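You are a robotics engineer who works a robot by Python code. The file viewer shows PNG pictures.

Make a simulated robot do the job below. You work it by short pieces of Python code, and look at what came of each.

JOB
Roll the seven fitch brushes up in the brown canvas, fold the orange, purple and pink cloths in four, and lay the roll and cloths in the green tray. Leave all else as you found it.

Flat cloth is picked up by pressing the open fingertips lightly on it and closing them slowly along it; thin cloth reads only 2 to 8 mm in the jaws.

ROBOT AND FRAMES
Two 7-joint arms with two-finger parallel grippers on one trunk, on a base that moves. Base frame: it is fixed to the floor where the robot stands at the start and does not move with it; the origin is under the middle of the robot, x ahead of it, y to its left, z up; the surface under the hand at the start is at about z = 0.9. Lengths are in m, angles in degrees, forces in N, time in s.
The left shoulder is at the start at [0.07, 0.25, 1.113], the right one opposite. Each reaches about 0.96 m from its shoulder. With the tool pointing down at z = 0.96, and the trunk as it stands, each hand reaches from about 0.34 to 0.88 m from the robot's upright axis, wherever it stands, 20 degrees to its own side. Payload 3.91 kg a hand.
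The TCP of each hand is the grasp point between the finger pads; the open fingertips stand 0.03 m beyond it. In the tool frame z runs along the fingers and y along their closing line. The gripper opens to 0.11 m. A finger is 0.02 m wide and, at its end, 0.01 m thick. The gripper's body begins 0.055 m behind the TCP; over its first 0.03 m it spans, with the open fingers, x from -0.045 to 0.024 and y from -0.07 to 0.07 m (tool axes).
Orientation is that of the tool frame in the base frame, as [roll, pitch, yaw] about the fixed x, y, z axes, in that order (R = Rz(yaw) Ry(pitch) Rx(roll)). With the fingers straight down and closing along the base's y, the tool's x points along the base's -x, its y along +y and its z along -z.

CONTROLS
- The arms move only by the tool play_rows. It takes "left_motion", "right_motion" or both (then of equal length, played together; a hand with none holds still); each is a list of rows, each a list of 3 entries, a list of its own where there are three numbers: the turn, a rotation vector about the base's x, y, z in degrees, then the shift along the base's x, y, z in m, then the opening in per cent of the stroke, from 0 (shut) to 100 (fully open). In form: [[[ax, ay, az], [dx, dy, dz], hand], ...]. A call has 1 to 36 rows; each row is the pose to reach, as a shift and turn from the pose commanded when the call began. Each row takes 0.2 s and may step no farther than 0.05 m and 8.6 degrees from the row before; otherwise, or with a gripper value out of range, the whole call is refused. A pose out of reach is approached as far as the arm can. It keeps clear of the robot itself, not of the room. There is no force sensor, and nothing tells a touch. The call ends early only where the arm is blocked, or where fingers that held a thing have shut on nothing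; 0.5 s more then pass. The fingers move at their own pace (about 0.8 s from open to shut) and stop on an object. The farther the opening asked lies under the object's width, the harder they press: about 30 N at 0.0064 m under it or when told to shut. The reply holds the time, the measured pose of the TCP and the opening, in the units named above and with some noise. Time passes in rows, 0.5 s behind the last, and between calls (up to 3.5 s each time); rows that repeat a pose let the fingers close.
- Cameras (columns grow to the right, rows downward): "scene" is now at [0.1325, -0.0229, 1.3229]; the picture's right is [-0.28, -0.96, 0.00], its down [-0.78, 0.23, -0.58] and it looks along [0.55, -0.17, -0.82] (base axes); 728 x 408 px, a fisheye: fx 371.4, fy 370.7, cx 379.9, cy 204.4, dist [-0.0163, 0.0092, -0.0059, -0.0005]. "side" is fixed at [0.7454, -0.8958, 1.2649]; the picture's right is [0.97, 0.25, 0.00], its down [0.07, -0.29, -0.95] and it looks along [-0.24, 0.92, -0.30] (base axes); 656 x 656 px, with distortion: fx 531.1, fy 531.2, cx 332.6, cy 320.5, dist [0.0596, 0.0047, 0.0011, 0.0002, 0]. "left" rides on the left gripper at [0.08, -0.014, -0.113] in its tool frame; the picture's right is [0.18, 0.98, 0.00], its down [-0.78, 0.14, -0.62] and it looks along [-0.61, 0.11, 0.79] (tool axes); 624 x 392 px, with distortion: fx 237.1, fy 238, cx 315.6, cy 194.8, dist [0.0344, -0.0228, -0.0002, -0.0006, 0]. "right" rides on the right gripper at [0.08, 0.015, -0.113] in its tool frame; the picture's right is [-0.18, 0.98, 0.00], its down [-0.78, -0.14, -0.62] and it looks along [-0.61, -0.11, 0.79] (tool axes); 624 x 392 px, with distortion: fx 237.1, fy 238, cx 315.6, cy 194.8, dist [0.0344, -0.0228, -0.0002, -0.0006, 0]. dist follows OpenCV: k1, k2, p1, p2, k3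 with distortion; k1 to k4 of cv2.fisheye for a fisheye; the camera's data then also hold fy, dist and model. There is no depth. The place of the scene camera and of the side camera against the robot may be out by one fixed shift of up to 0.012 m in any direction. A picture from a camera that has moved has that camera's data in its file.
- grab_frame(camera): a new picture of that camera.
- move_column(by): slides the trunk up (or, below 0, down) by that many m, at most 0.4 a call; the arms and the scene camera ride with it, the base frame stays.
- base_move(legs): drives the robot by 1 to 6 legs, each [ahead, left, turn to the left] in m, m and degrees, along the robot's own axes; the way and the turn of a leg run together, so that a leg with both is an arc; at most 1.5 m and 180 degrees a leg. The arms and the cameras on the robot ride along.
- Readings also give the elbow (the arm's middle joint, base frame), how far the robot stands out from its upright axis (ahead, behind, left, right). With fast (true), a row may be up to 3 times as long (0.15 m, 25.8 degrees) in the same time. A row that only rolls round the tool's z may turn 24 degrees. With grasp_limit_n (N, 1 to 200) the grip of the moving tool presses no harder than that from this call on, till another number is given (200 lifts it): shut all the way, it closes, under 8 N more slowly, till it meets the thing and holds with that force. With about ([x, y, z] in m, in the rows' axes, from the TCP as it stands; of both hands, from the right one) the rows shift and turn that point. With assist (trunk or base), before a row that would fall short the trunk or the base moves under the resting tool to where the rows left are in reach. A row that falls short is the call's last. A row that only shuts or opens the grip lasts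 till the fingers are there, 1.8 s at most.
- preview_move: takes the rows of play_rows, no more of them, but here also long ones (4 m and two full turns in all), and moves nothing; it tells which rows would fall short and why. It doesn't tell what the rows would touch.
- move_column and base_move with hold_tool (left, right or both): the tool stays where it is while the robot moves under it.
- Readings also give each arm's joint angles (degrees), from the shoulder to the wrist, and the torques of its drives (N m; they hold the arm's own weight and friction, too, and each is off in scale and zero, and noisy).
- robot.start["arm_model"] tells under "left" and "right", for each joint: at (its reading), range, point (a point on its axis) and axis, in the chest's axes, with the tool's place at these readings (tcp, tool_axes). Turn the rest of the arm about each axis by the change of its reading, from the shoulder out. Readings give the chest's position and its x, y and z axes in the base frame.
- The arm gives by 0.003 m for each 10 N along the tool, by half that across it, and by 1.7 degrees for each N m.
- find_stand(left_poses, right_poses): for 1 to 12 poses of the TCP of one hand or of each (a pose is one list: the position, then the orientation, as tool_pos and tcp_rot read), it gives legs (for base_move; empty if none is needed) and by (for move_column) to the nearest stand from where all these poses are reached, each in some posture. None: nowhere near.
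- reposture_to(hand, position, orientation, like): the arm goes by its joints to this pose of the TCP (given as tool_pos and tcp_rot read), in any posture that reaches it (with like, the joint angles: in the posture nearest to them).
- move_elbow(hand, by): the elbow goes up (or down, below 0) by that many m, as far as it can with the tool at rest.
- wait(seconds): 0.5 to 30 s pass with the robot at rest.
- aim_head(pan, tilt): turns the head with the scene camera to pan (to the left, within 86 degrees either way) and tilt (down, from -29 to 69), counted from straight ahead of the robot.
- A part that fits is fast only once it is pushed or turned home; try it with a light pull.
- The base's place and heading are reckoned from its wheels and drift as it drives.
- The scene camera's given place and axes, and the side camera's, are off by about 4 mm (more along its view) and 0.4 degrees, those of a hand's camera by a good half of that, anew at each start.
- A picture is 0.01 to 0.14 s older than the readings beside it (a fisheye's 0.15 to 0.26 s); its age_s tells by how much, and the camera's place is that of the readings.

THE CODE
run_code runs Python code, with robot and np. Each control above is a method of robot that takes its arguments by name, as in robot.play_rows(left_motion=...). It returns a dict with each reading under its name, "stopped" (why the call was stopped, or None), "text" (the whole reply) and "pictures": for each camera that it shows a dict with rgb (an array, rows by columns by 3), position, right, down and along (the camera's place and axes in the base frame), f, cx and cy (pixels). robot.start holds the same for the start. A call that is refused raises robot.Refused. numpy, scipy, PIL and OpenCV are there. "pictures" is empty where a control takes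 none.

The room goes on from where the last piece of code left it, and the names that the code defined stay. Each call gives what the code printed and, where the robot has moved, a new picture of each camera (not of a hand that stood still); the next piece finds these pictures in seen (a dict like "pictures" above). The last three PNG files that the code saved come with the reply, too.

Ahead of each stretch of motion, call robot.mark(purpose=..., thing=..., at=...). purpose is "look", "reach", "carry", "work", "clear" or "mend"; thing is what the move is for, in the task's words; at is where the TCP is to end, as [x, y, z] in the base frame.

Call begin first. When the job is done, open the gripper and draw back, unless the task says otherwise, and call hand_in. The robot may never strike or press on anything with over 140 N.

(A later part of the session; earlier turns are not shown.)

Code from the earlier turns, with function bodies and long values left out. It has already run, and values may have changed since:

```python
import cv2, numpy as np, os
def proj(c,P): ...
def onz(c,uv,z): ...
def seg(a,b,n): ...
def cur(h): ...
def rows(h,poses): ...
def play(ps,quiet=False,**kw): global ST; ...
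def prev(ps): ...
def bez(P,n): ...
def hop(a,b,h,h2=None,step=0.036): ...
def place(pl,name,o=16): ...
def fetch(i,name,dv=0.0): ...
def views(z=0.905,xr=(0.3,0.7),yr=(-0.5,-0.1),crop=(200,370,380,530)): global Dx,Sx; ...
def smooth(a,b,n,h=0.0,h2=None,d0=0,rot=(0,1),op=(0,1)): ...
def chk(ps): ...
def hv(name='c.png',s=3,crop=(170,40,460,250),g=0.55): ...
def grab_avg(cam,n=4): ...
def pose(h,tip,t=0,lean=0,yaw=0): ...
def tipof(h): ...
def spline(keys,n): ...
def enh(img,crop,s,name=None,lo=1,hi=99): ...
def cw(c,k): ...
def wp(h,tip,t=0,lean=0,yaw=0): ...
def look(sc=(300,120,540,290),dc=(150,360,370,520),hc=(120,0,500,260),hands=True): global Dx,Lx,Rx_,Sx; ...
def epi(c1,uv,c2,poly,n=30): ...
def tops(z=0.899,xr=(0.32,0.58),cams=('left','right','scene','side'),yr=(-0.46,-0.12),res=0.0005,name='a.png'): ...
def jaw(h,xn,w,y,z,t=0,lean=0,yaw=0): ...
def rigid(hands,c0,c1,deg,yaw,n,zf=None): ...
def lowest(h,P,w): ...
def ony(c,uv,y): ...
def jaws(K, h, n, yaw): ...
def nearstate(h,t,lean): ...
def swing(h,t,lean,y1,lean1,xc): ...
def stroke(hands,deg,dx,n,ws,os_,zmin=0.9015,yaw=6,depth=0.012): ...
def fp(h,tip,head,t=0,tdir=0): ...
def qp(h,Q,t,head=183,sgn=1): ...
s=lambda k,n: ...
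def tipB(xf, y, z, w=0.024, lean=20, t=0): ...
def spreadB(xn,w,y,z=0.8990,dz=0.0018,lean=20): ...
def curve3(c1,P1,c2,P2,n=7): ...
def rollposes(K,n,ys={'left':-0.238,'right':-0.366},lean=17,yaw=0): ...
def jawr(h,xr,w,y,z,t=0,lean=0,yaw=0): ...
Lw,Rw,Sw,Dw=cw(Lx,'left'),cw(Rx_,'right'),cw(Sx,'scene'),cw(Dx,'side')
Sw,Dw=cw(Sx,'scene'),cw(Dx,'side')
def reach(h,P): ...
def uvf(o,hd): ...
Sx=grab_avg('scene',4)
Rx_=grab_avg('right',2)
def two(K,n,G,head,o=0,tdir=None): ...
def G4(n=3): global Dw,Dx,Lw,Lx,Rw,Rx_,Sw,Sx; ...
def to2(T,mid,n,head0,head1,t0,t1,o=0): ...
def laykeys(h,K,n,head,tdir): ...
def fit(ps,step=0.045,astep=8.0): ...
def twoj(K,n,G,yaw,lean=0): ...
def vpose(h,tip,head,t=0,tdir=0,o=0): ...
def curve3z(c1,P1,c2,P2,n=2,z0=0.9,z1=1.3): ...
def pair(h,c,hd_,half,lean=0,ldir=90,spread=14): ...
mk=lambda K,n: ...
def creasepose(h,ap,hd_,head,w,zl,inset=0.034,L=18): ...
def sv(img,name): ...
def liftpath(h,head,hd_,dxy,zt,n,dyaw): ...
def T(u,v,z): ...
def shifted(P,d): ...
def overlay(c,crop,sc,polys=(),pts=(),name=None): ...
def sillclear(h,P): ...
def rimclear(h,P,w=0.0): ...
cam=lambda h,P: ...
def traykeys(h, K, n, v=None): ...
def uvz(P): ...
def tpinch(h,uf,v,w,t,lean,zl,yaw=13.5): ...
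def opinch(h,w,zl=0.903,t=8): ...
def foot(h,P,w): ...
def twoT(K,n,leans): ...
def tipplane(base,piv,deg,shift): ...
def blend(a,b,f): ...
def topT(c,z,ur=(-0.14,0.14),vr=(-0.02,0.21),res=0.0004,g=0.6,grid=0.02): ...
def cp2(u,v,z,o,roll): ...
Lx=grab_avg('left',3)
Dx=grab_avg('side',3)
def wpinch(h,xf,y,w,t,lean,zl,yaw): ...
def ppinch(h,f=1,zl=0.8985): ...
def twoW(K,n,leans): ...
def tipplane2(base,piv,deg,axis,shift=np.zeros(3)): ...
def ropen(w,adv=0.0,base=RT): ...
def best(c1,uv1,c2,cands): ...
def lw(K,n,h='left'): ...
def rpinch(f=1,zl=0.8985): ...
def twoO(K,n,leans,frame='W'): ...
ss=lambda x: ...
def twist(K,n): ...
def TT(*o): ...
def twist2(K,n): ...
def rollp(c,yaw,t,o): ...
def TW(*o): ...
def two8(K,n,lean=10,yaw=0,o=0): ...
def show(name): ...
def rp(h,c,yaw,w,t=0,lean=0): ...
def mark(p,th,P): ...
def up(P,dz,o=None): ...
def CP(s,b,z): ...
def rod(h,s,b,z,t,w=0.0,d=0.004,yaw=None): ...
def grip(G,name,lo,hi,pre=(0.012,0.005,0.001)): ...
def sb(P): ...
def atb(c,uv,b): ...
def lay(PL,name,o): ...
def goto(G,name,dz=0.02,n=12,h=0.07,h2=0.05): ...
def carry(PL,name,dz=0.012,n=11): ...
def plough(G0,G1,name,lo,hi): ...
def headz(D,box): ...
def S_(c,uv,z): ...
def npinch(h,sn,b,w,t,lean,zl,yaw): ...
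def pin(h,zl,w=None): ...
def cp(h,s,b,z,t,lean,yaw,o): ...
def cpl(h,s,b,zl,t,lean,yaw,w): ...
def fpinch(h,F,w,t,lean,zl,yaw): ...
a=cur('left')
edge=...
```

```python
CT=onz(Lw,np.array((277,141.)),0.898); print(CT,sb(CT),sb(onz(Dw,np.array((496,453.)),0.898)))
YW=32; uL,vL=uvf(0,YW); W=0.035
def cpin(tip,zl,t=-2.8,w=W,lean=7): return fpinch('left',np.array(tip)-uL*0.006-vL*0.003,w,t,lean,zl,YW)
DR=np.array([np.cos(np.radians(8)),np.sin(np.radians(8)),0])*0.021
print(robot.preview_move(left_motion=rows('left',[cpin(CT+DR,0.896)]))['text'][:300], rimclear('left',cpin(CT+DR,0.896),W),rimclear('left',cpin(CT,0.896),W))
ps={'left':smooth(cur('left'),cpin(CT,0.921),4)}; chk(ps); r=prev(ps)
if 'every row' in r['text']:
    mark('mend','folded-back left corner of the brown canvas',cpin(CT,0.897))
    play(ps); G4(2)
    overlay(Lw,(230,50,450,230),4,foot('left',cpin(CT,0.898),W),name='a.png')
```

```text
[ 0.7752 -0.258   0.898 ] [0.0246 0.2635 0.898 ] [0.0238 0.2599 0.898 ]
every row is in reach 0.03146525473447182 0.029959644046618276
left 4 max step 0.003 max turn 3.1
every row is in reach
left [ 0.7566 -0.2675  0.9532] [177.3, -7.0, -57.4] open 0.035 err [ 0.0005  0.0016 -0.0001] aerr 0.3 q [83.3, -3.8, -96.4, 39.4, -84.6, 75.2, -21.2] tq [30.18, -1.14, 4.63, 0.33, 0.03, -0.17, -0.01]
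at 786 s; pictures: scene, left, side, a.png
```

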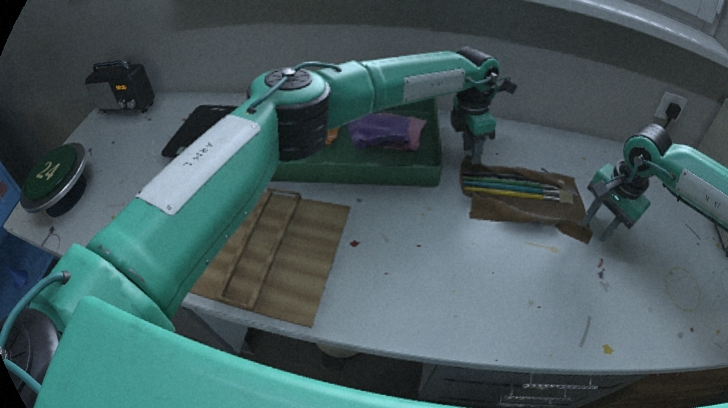

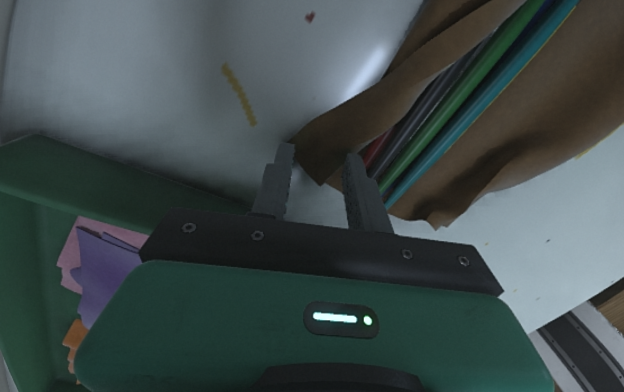

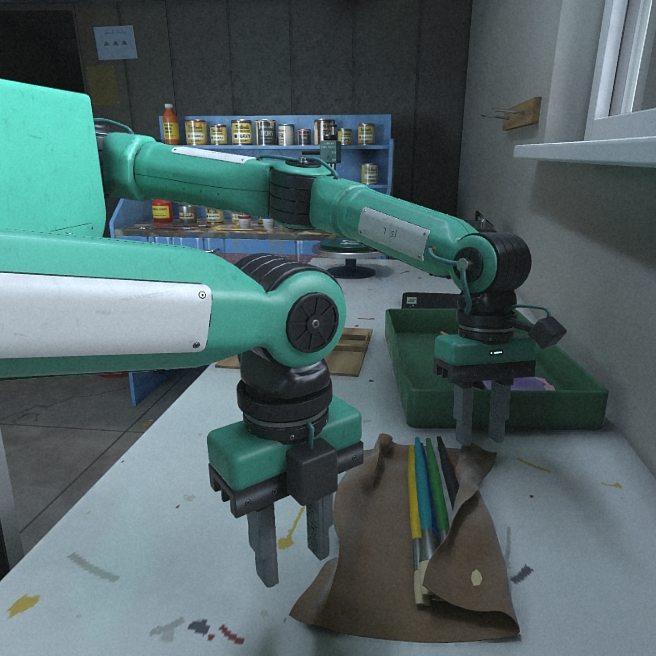

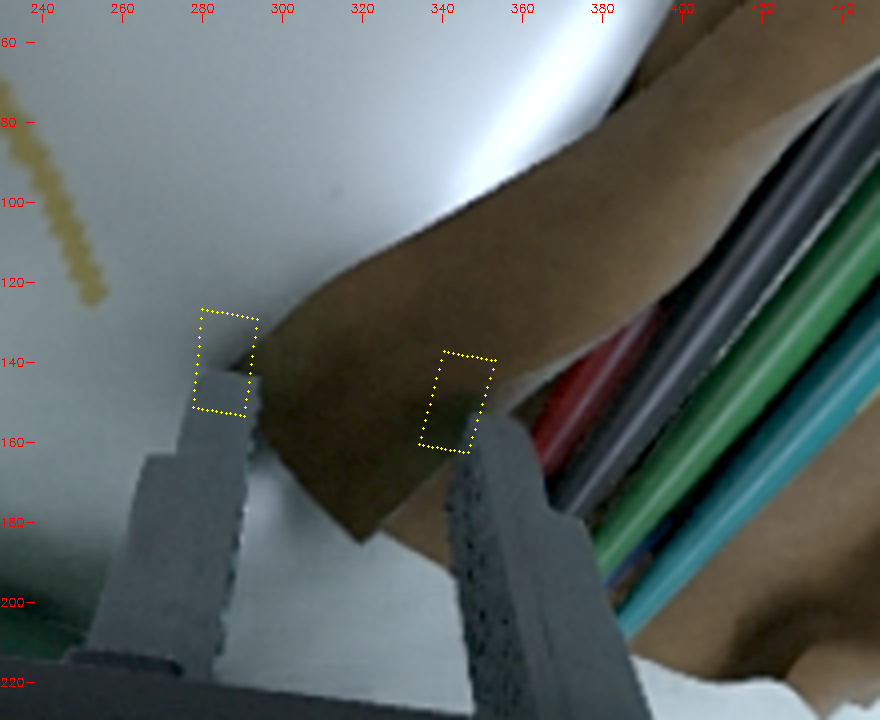

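```python
C1=CT-uL*0.002
L=[cpin(C1,z) for z in (0.911,0.902,0.8975,0.8963)]+[cpin(C1+DR*f,0.8963) for f in (0.2,0.55,0.85,1.0)]
mark('mend','folded-back left corner of the brown canvas',L[-1])
r=play({'left':L}); G4(2)
enh(Lx['rgb'],(230,50,450,230),4,'a.png'); enh(Dx['rgb'],(390,400,560,656),4.2,'b.png');
```

```text
left [ 0.7758 -0.2661  0.9302] [177.3, -7.0, -57.5] open 0.0348 err [0.0006 0.0012 0.0016] aerr 0.2 q [80.7, -10.1, -95.9, 24.9, -84.2, 74.9, -29.6] tq [27.38, -0.45, 2.14, 0.47, -0.12, -0.24, -0.04]
at 788 s; pictures: scene, left, side, a.png, b.png
```

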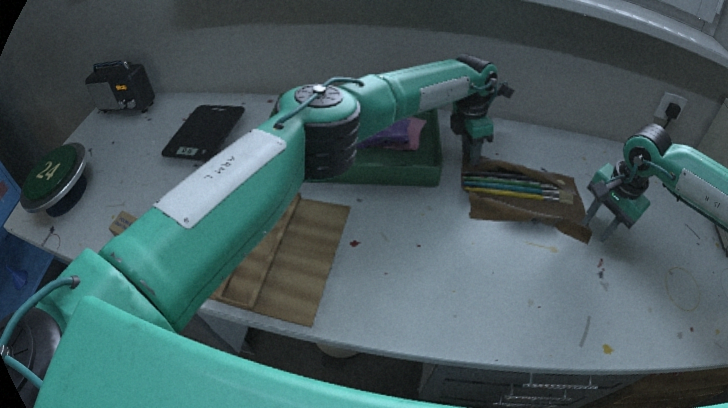

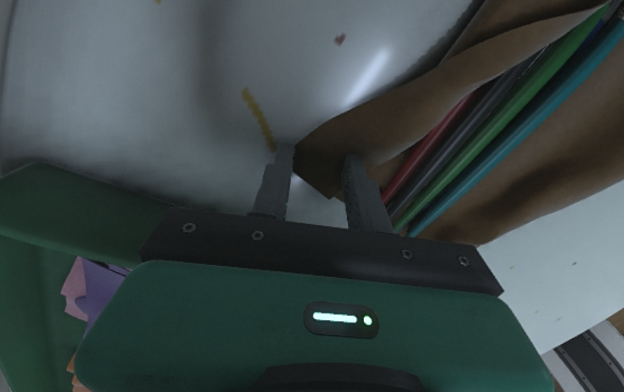

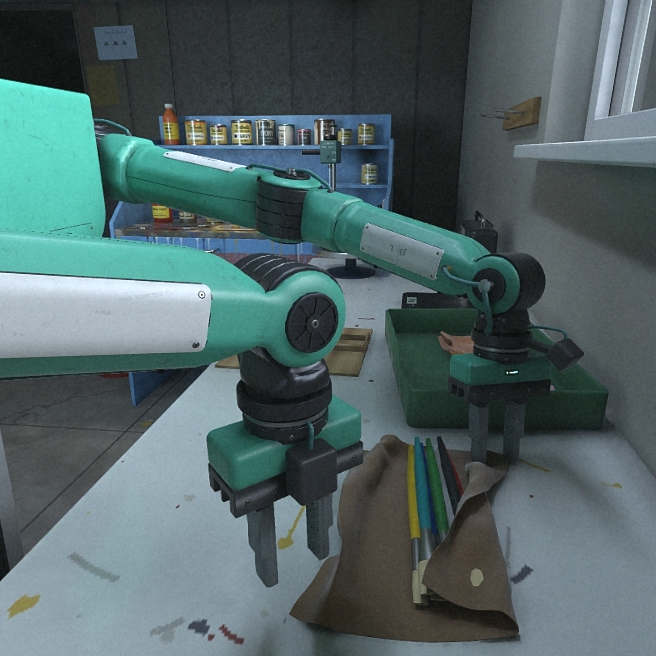

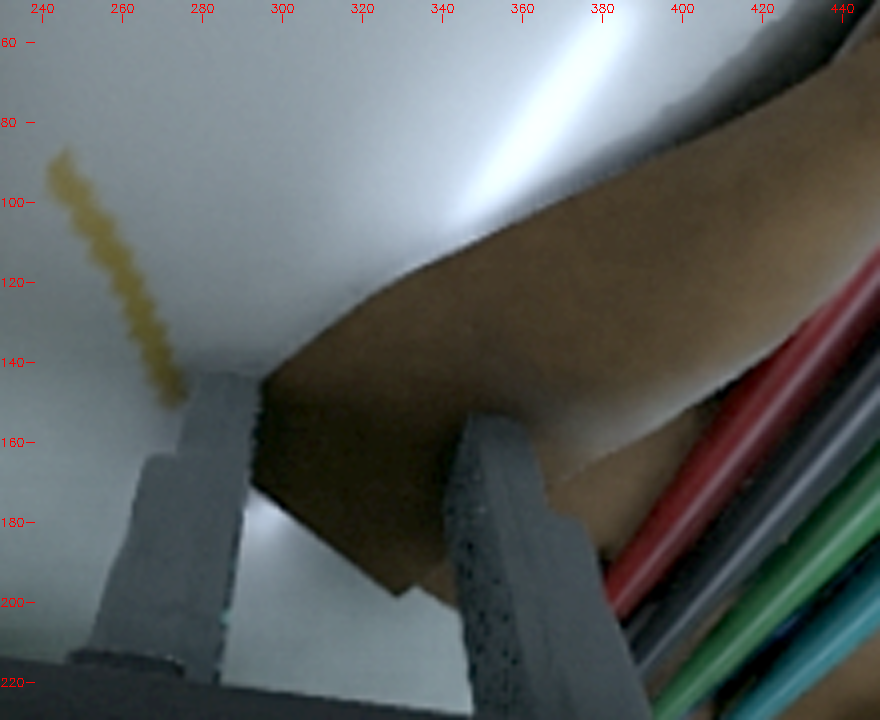

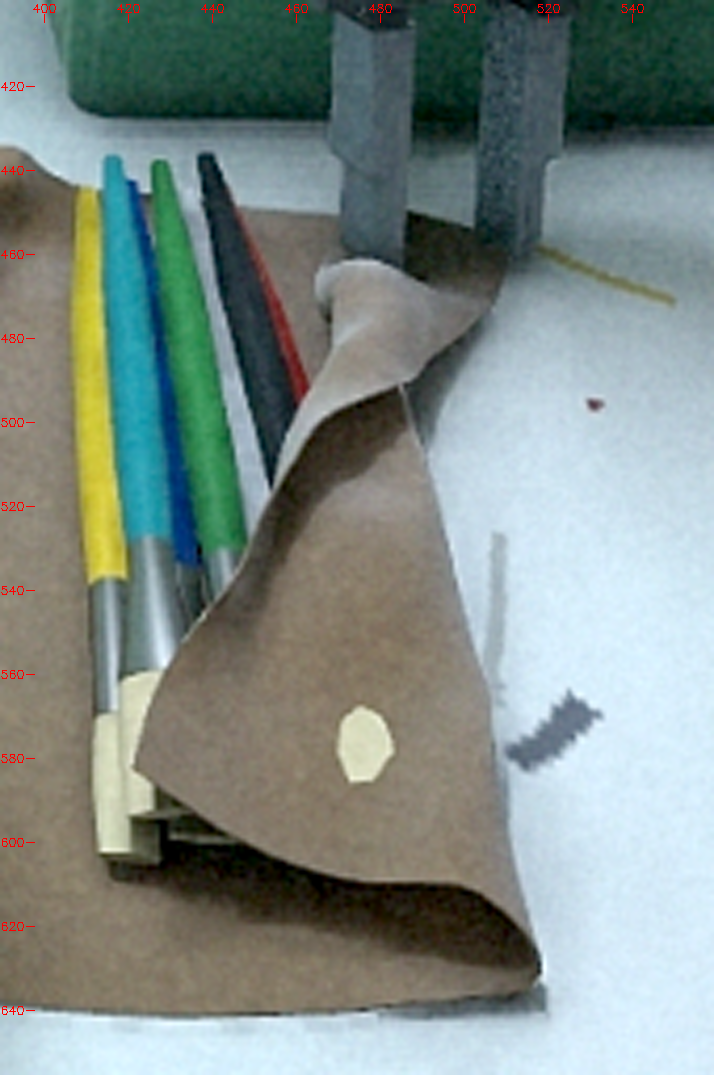

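```python
Pn=cpin(C1+DR,0.8963); nf=np.mean([q for q in (foot('left',Pn,W)[0]+foot('left',Pn,W)[1])],0)
ft=foot('left',Pn,W); near=min(ft,key=lambda f:np.mean(f,0)@uL); Np=(np.array(near[0])+np.array(near[1]))/2; sN=sb(Np); print(sN)
ws=np.linspace(W,0.004,8)[1:]
L=[npinch('left',sN[0],sN[1],w,-1.6,7,0.8960,YW) for w in ws]; L[-1]=up(L[-1],0,0); L+=[L[-1]]
mark('mend','folded-back left corner of the brown canvas',L[-1])
r=play({'left':L}); G4(2)
enh(Lx['rgb'],(230,50,450,230),4,'a.png'); enh(Dx['rgb'],(390,400,560,656),4.2,'b.png');
```

```text
[0.0438 0.2454 0.8997]
left [ 0.7629 -0.2739  0.9302] [178.7, -6.9, -57.6] open 0.0 err [0.0013 0.0019 0.0029] aerr 0.4 q [81.4, -6.8, -97.3, 34.3, -85.9, 73.3, -23.1] tq [26.43, -0.65, 3.28, 1.75, 0.15, 0.12, 0.04]
at 790 s; pictures: scene, left, side, a.png, b.png
```

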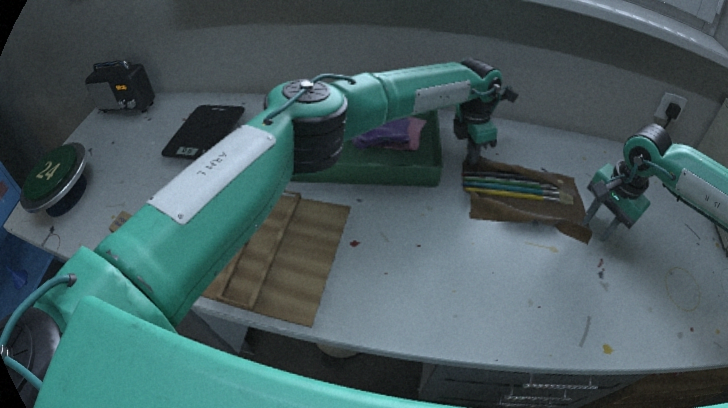

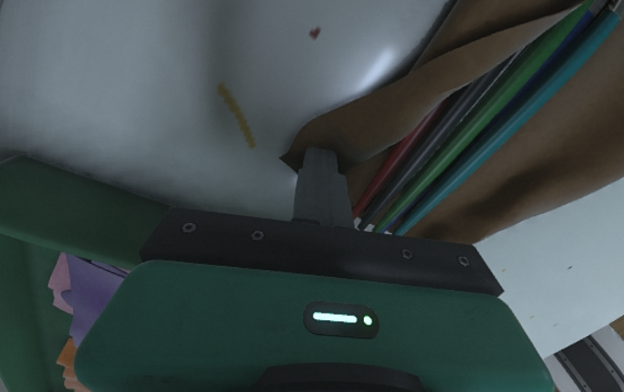

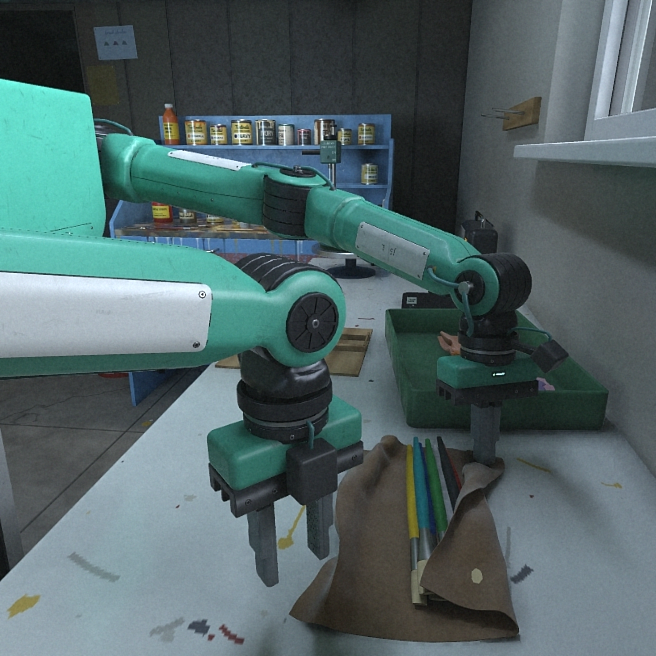

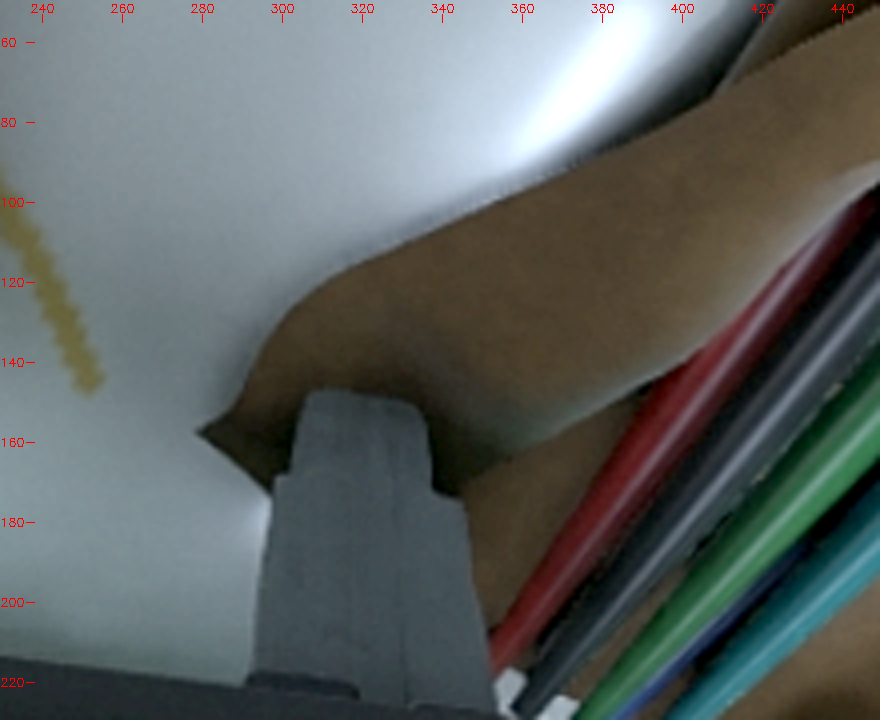

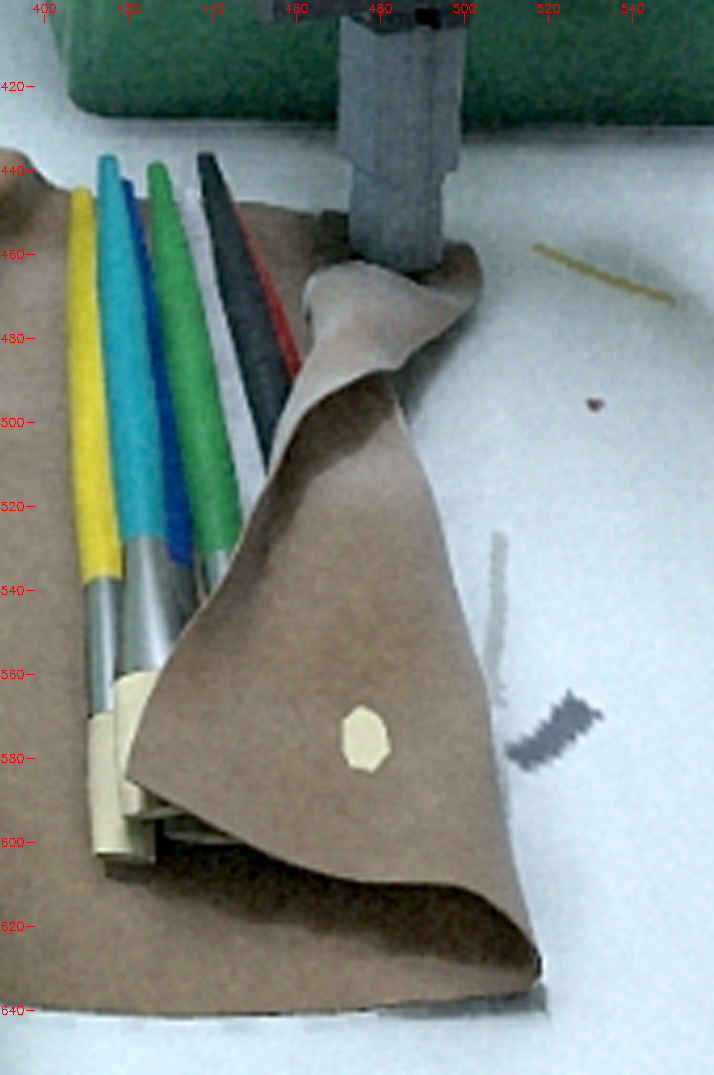

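```python
G4(4)
enh(Rx_['rgb'],(400,0,624,224),5,'a.png'); enh(Dx['rgb'],(395,430,525,610),6.5,'b.png'); enh(Lx['rgb'],(270,0,624,230),3.6,'c.png');
```

```text
at 790 s; pictures: a.png, b.png, c.png
```

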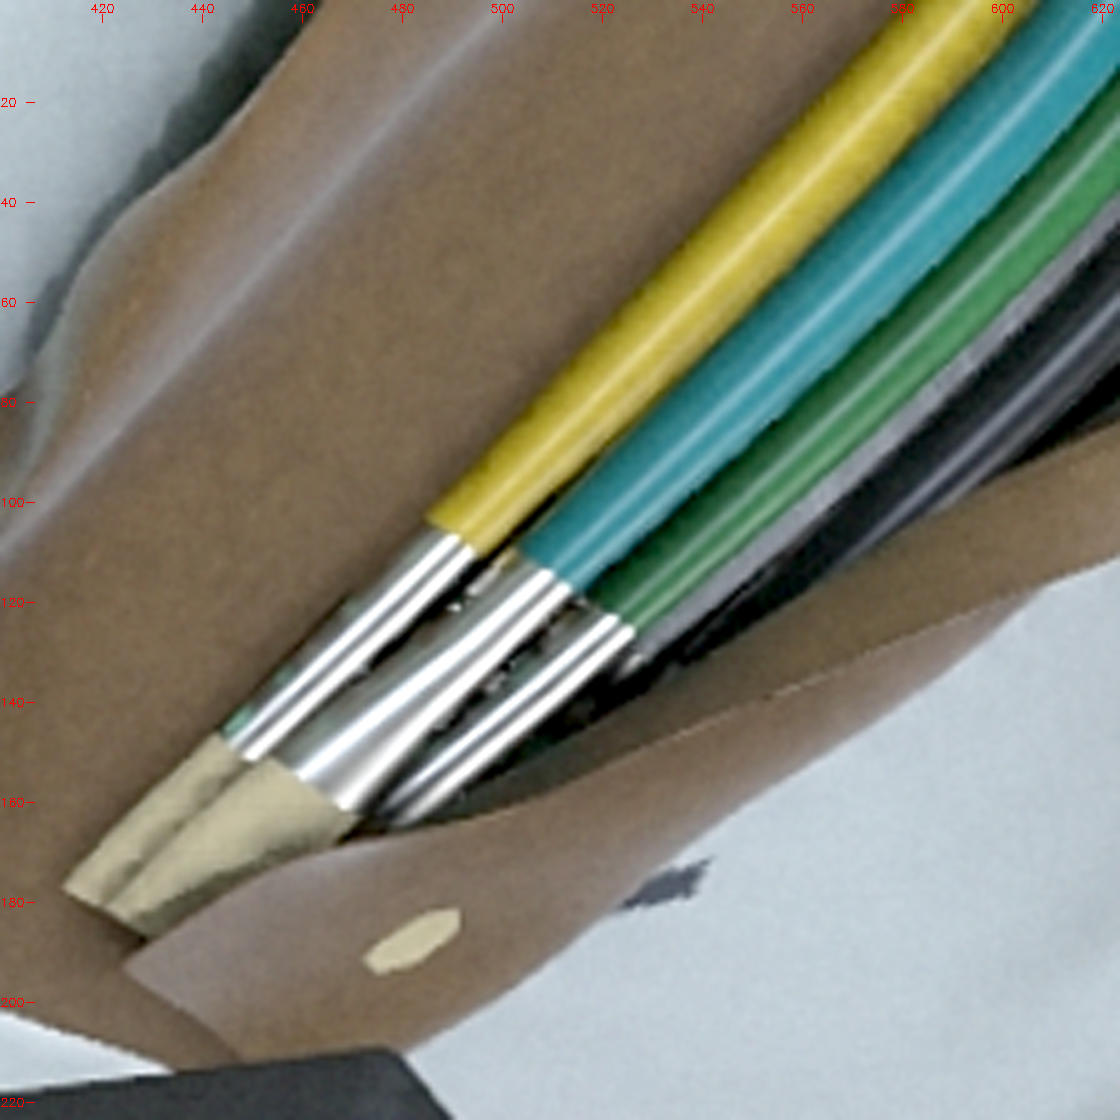

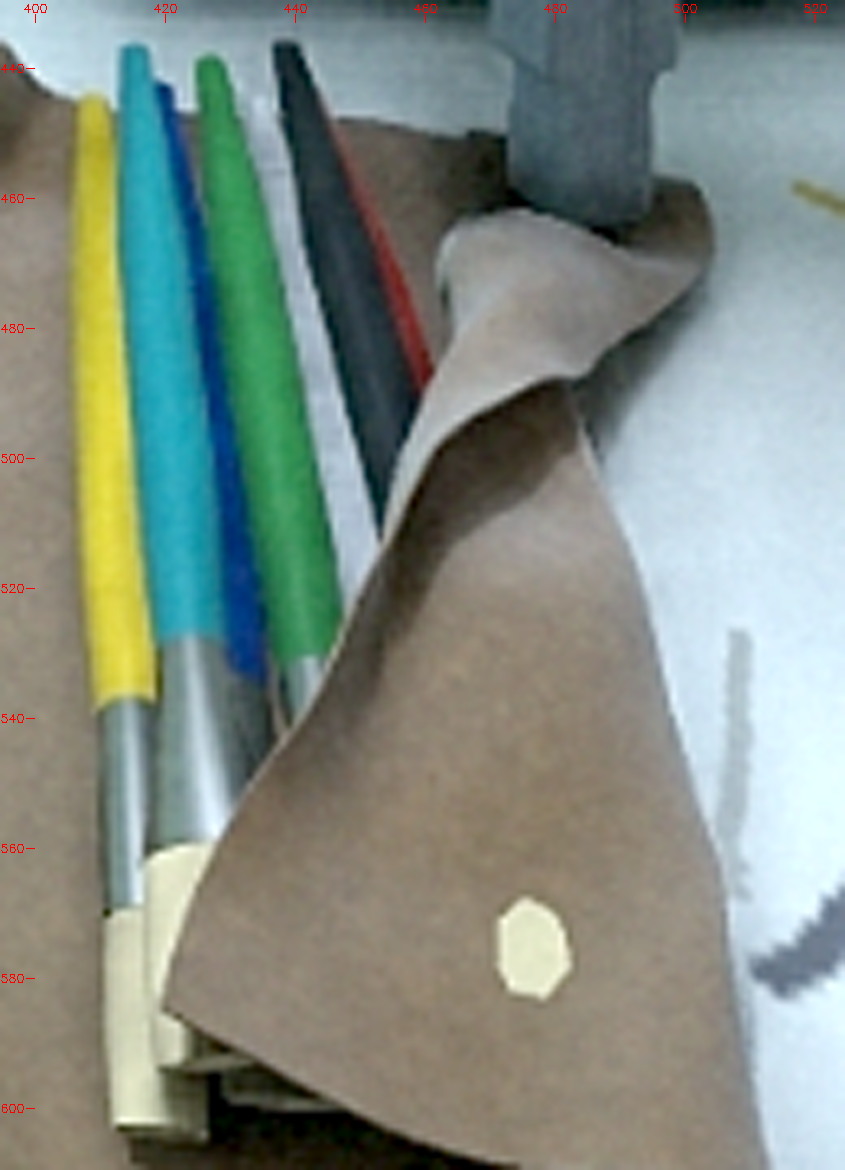

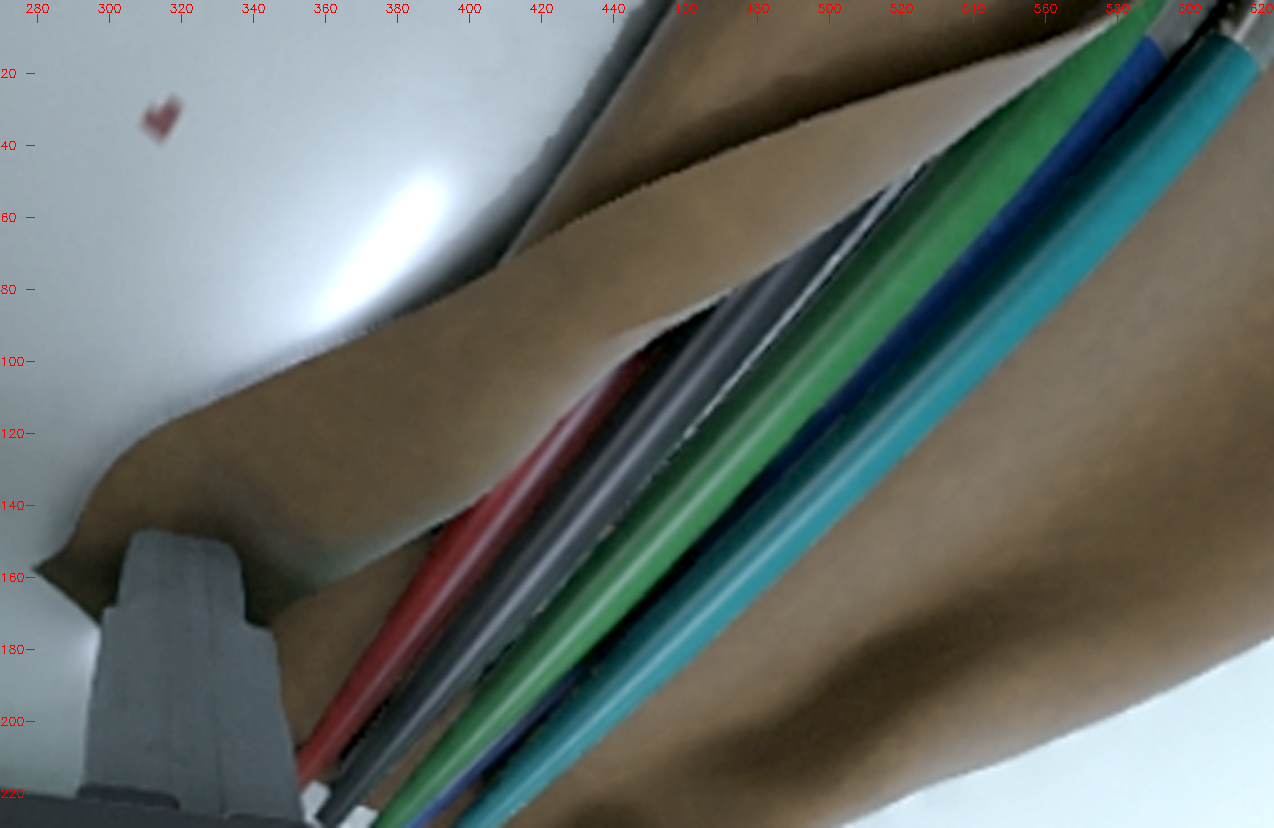

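```python
edgeD=[(419.5,585),(423,570),(429,557),(439,543),(446,529),(453,514),(458,504),(463,496),(472,490),(480,487),(485,485),(490,480),(498,475),(503,470),(504,463),(502,458)]
edgeL=[(579,5),(560,12),(530,21),(500,31),(470,43),(440,55),(415,68),(400,78),(380,88),(350,101),(320,116),(303,126),(293,140)]
print('R-D')
for uv in [(465,170),(495,165),(520,156),(545,143),(570,133),(595,123),(622,110)]:
    P,e=epi(Rw,uv,Dw,edgeD); P2,e2=epi(Rw,uv,Lw,edgeL); print(uv,sb(P),e,'| with L',sb(P2),e2)
print('L-D')
for uv in edgeL: 
    P,e=epi(Lw,uv,Dw,edgeD); print(uv,sb(P),e)
print('crest (L, at z .922)',[tuple(S_(Lw,uv,0.921)[:2]) for uv in [(560,22),(520,47),(480,75),(445,98),(420,122),(400,142),(360,162)]])
print('bulge (L, z .905)',[tuple(S_(Lw,uv,0.906)[:2]) for uv in [(457,2),(435,35),(410,72)]])
print('rods',[ (n,S_(Lw,uv,z)) for n,uv,z in [('red',(400,148),0.905),('black',(470,100),0.916),('green',(500,95),0.915),('teal',(540,98),0.915)]])
```

```text
R-D
(465, 170) [0.1417 0.057  0.9237] [0.0, 0.0] | with L [0.1304 0.0762 0.8974] [0.0257, 0.0257]
(495, 165) [0.1302 0.0713 0.9299] [0.0, 0.0] | with L [0.1199 0.0882 0.9085] [0.0211, 0.0211]
(520, 156) [0.1223 0.0847 0.932 ] [0.0001, 0.0001] | with L [0.1131 0.0982 0.9154] [0.0158, 0.0158]
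(545, 143) [0.1147 0.0993 0.9316] [0.0001, 0.0001] | with L [0.108  0.1083 0.9208] [0.0097, 0.0097]
(570, 133) [0.1072 0.1118 0.9329] [0.0001, 0.0001] | with L [0.103  0.1169 0.9269] [0.0051, 0.0051]
(595, 123) [0.0982 0.1242 0.933 ] [0.0001, 0.0001] | with L [0.0986 0.125  0.9329] [0.0008, 0.0008]
(622, 110) [0.0836 0.1399 0.9288] [0.0, 0.0] | with L [0.0867 0.1393 0.931 ] [0.0, 0.0]
L-D
(579, 5) [0.107  0.1197 0.9223] [0.0, 0.0]
(560, 12) [0.1381 0.1008 0.8726] [0.0, 0.0]
(530, 21) [0.0878 0.1389 0.9275] [0.0, 0.0]
(500, 31) [0.0806 0.147  0.9243] [0.0, 0.0]
(470, 43) [0.0741 0.1557 0.9199] [0.0, 0.0]
(440, 55) [0.0668 0.1652 0.9154] [0.0, 0.0]
(415, 68) [0.0611 0.1749 0.9109] [0.0, 0.0]
(400, 78) [0.0587 0.182  0.9061] [0.0, 0.0]
(380, 88) [0.0526 0.1912 0.9037] [0.0, 0.0]
(350, 101) [0.042  0.2055 0.899 ] [0.0, 0.0]
(320, 116) [0.0311 0.2229 0.8915] [0.0, 0.0]
(303, 126) [0.0248 0.2352 0.8858] [0.0, 0.0]
(293, 140) [0.0247 0.2531 0.8678] [0.0, 0.0]
crest (L, at z .922) [(np.float64(0.1055), np.float64(0.1287)), (np.float64(0.0966), np.float64(0.1454)), (np.float64(0.0885), np.float64(0.1634)), (np.float64(0.0804), np.float64(0.1797)), (np.float64(0.0769), np.float64(0.1953)), (np.float64(0.0742), np.float64(0.2093)), (np.float64(0.0603), np.float64(0.2301))]
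bulge (L, z .905) [(np.float64(0.0627), np.float64(0.1424)), (np.float64(0.0624), np.float64(0.1578)), (np.float64(0.0618), np.float64(0.177))]
rods [('red', array([0.0853, 0.2144, 0.905 ])), ('black', array([0.0965, 0.1735, 0.916 ])), ('green', array([0.1102, 0.1638, 0.915 ])), ('teal', array([0.1321, 0.154 , 0.915 ]))]
at 790 s; pictures: none, as the robot has not moved
```

```python
def nfp(h,sn,b,w,t,lean,zn,yaw):
    """near finger's inner tip edge at (sn,b,zn)"""
    uu,_=uvf(0,yaw); _,R=pose(h,[0,0,0],t,lean,yaw); cdir=R[:,1]*np.sign(R[:,1]@uu)
    return wp(h,CP(sn,b,zn)+cdir*w/2,t,lean,yaw)+(w/0.11*100,)
FN=dict(sn=0.113,b=0.130,w=0.044,t=-9,yaw=-3)
def fin(zn,w=None): return nfp('right',FN['sn'],FN['b'],FN['w'] if w is None else w,FN['t'],0,zn,FN['yaw'])
LP=rp('left',(0.575,-0.165,0.965),10,0.036,0,14)
A=smooth(cur('left'),LP,11,0.085,0.03,rot=(0.2,1),op=(0.3,0.9)); A+=[A[-1]]*2
B=[cur('right')]*3+smooth(cur('right'),fin(0.952),10,0.03,0.015)
ps=fit({'left':A,'right':B}); chk(ps); r=prev(ps)
cd=[round(float(np.linalg.norm(cam('left',a)-cam('right',b))),3) for a,b in zip(ps['left'],ps['right'])]; print(cd)
rc=[round(rimclear('left',P,P[2]*0.0011),3) for P in ps['left']]; print(rc,min(sillclear(h,P) for h in ps for P in ps[h]))
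if 'every row' in r['text'] and min(cd)>0.07 and min(rc)>0.015:
    mark('mend','raised edge of the brown canvas',fin(0.926))
    play(ps); G4(2)
    overlay(Rw,(200,0,440,230),4,foot('right',fin(0.926),FN['w']),name='a.png'); overlay(Dw,(390,400,560,656),4,foot('right',fin(0.926),FN['w']),name='b.png')
    enh(Lx['rgb'],(150,0,450,200),4,'c.png')
```

```text
left 13 max step 0.034 max turn 2.6
right 13 max step 0.028 max turn 5.4
every row is in reach
[0.306, 0.304, 0.298, 0.276, 0.242, 0.209, 0.185, 0.175, 0.182, 0.199, 0.209, 0.218, 0.229]
[0.047, 0.064, 0.064, 0.049, 0.033, 0.026, 0.029, 0.03, 0.036, 0.04, 0.037, 0.037, 0.037] 0.045296175148639005
left [ 0.5734 -0.1559  0.9946] [179.9, -14.2, -79.8] open 0.0359 err [-0.0003  0.002   0.0005] aerr 0.3 q [87.5, 32.7, -97.1, 100.4, -89.2, 68.5, -19.0] tq [24.57, 0.04, 8.39, 1.01, 0.04, -0.22, 0.03]
right [ 0.7534 -0.415   0.9803] [-171.0, 0.2, 87.3] open 0.0435 err [-0.001   0.0018  0.0001] aerr 0.4 q [86.9, 24.5, -97.6, 58.5, -82.0, 87.5, -47.8] tq [26.19, 0.82, 8.41, -0.56, 0.21, 0.04, -0.06]
at 794 s; pictures: scene, right, left, side, a.png, b.png, c.png
```

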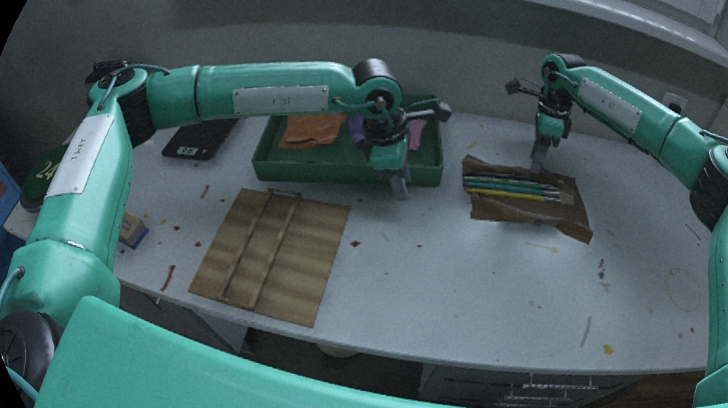

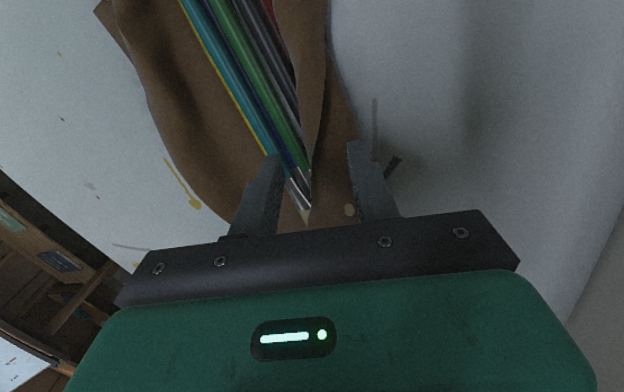

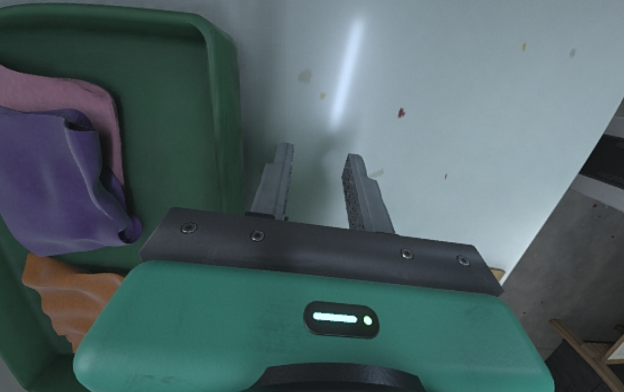

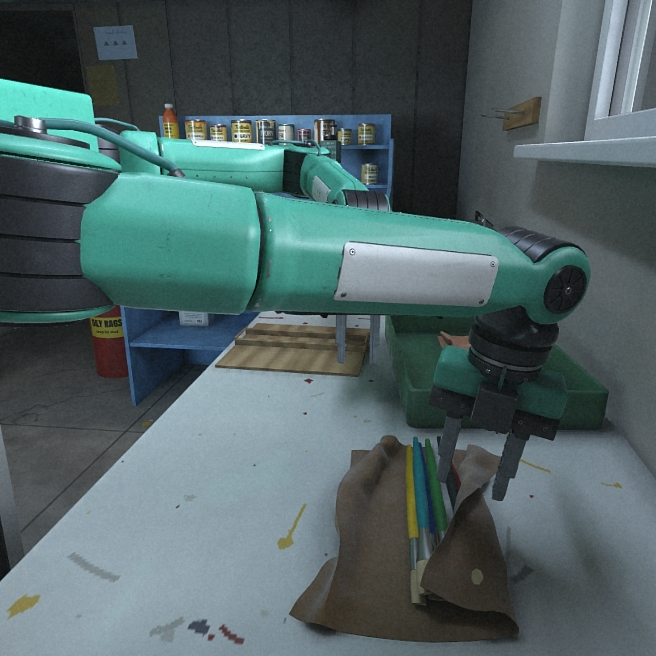

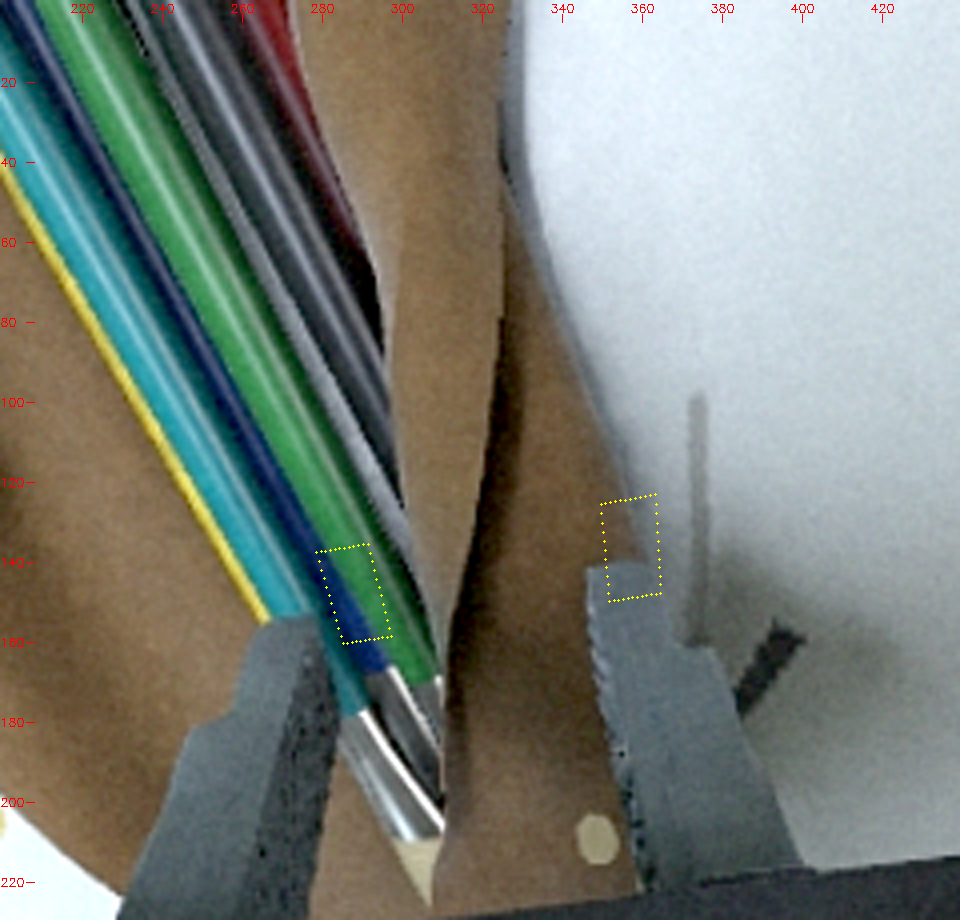

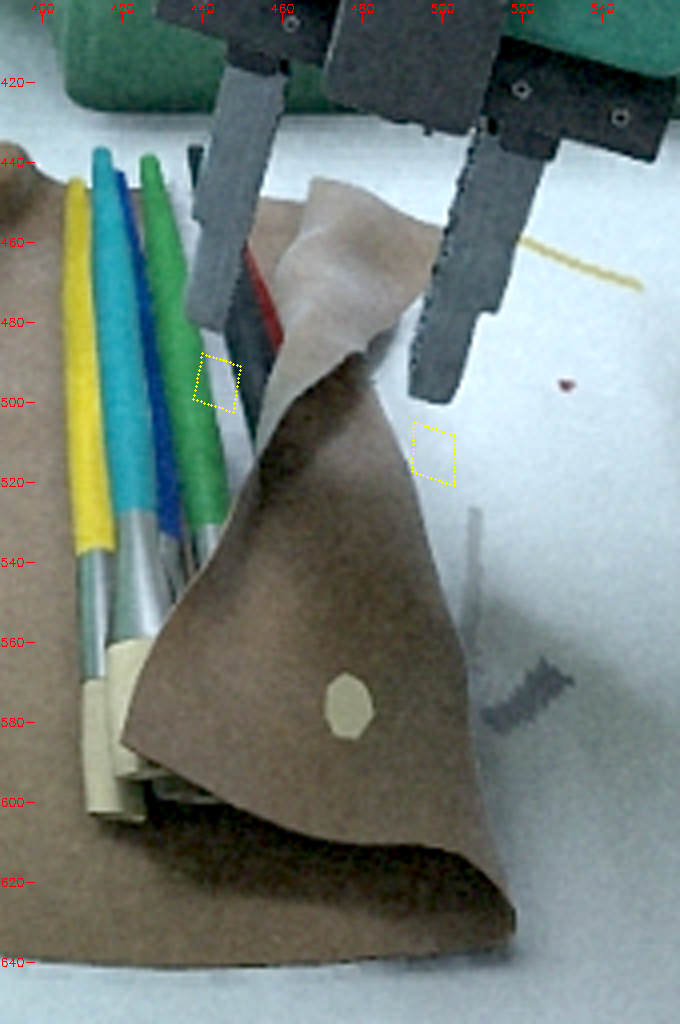

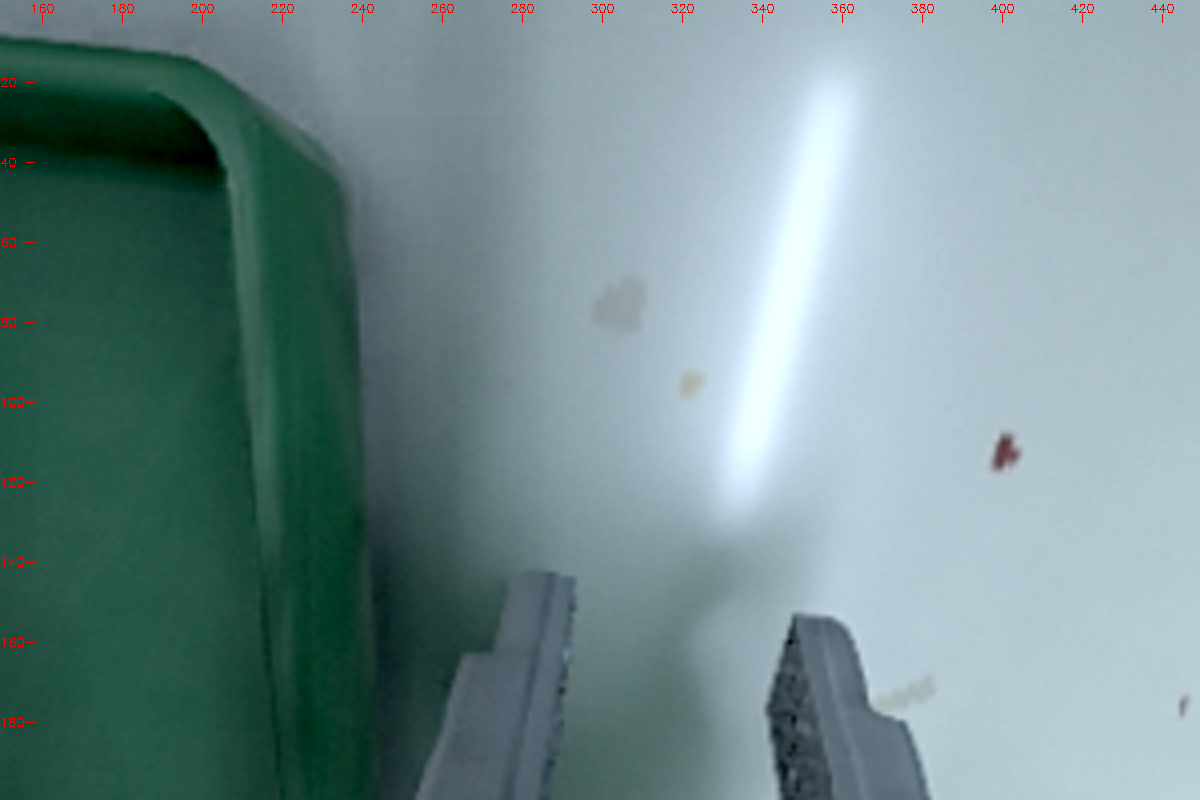

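```python
FN.update(sn=0.1075,b=0.137,w=0.040,t=-10,yaw=-5)
L=[fin(z) for z in (0.941,0.930,0.9245)]+[fin(0.9243,w) for w in (0.033,0.026,0.019,0.012,0.004)]
L[-1]=up(L[-1],0,0); L+=[L[-1]]
mark('mend','raised edge of the brown canvas',L[-1])
r=play({'right':L}); G4(2)
enh(Rx_['rgb'],(200,0,440,230),4,'a.png'); enh(Dx['rgb'],(390,400,560,656),4,'b.png');
```

```text
right [ 0.7382 -0.4064  0.9559] [-170.0, 0.0, 85.0] open 0.0016 err [-0.0006  0.0015  0.0004] aerr 0.0 q [84.9, 24.9, -97.7, 60.8, -82.1, 85.8, -43.7] tq [25.75, 0.24, 8.48, 0.13, 0.37, 0.12, -0.12]
at 796 s; pictures: scene, right, side, a.png, b.png
```

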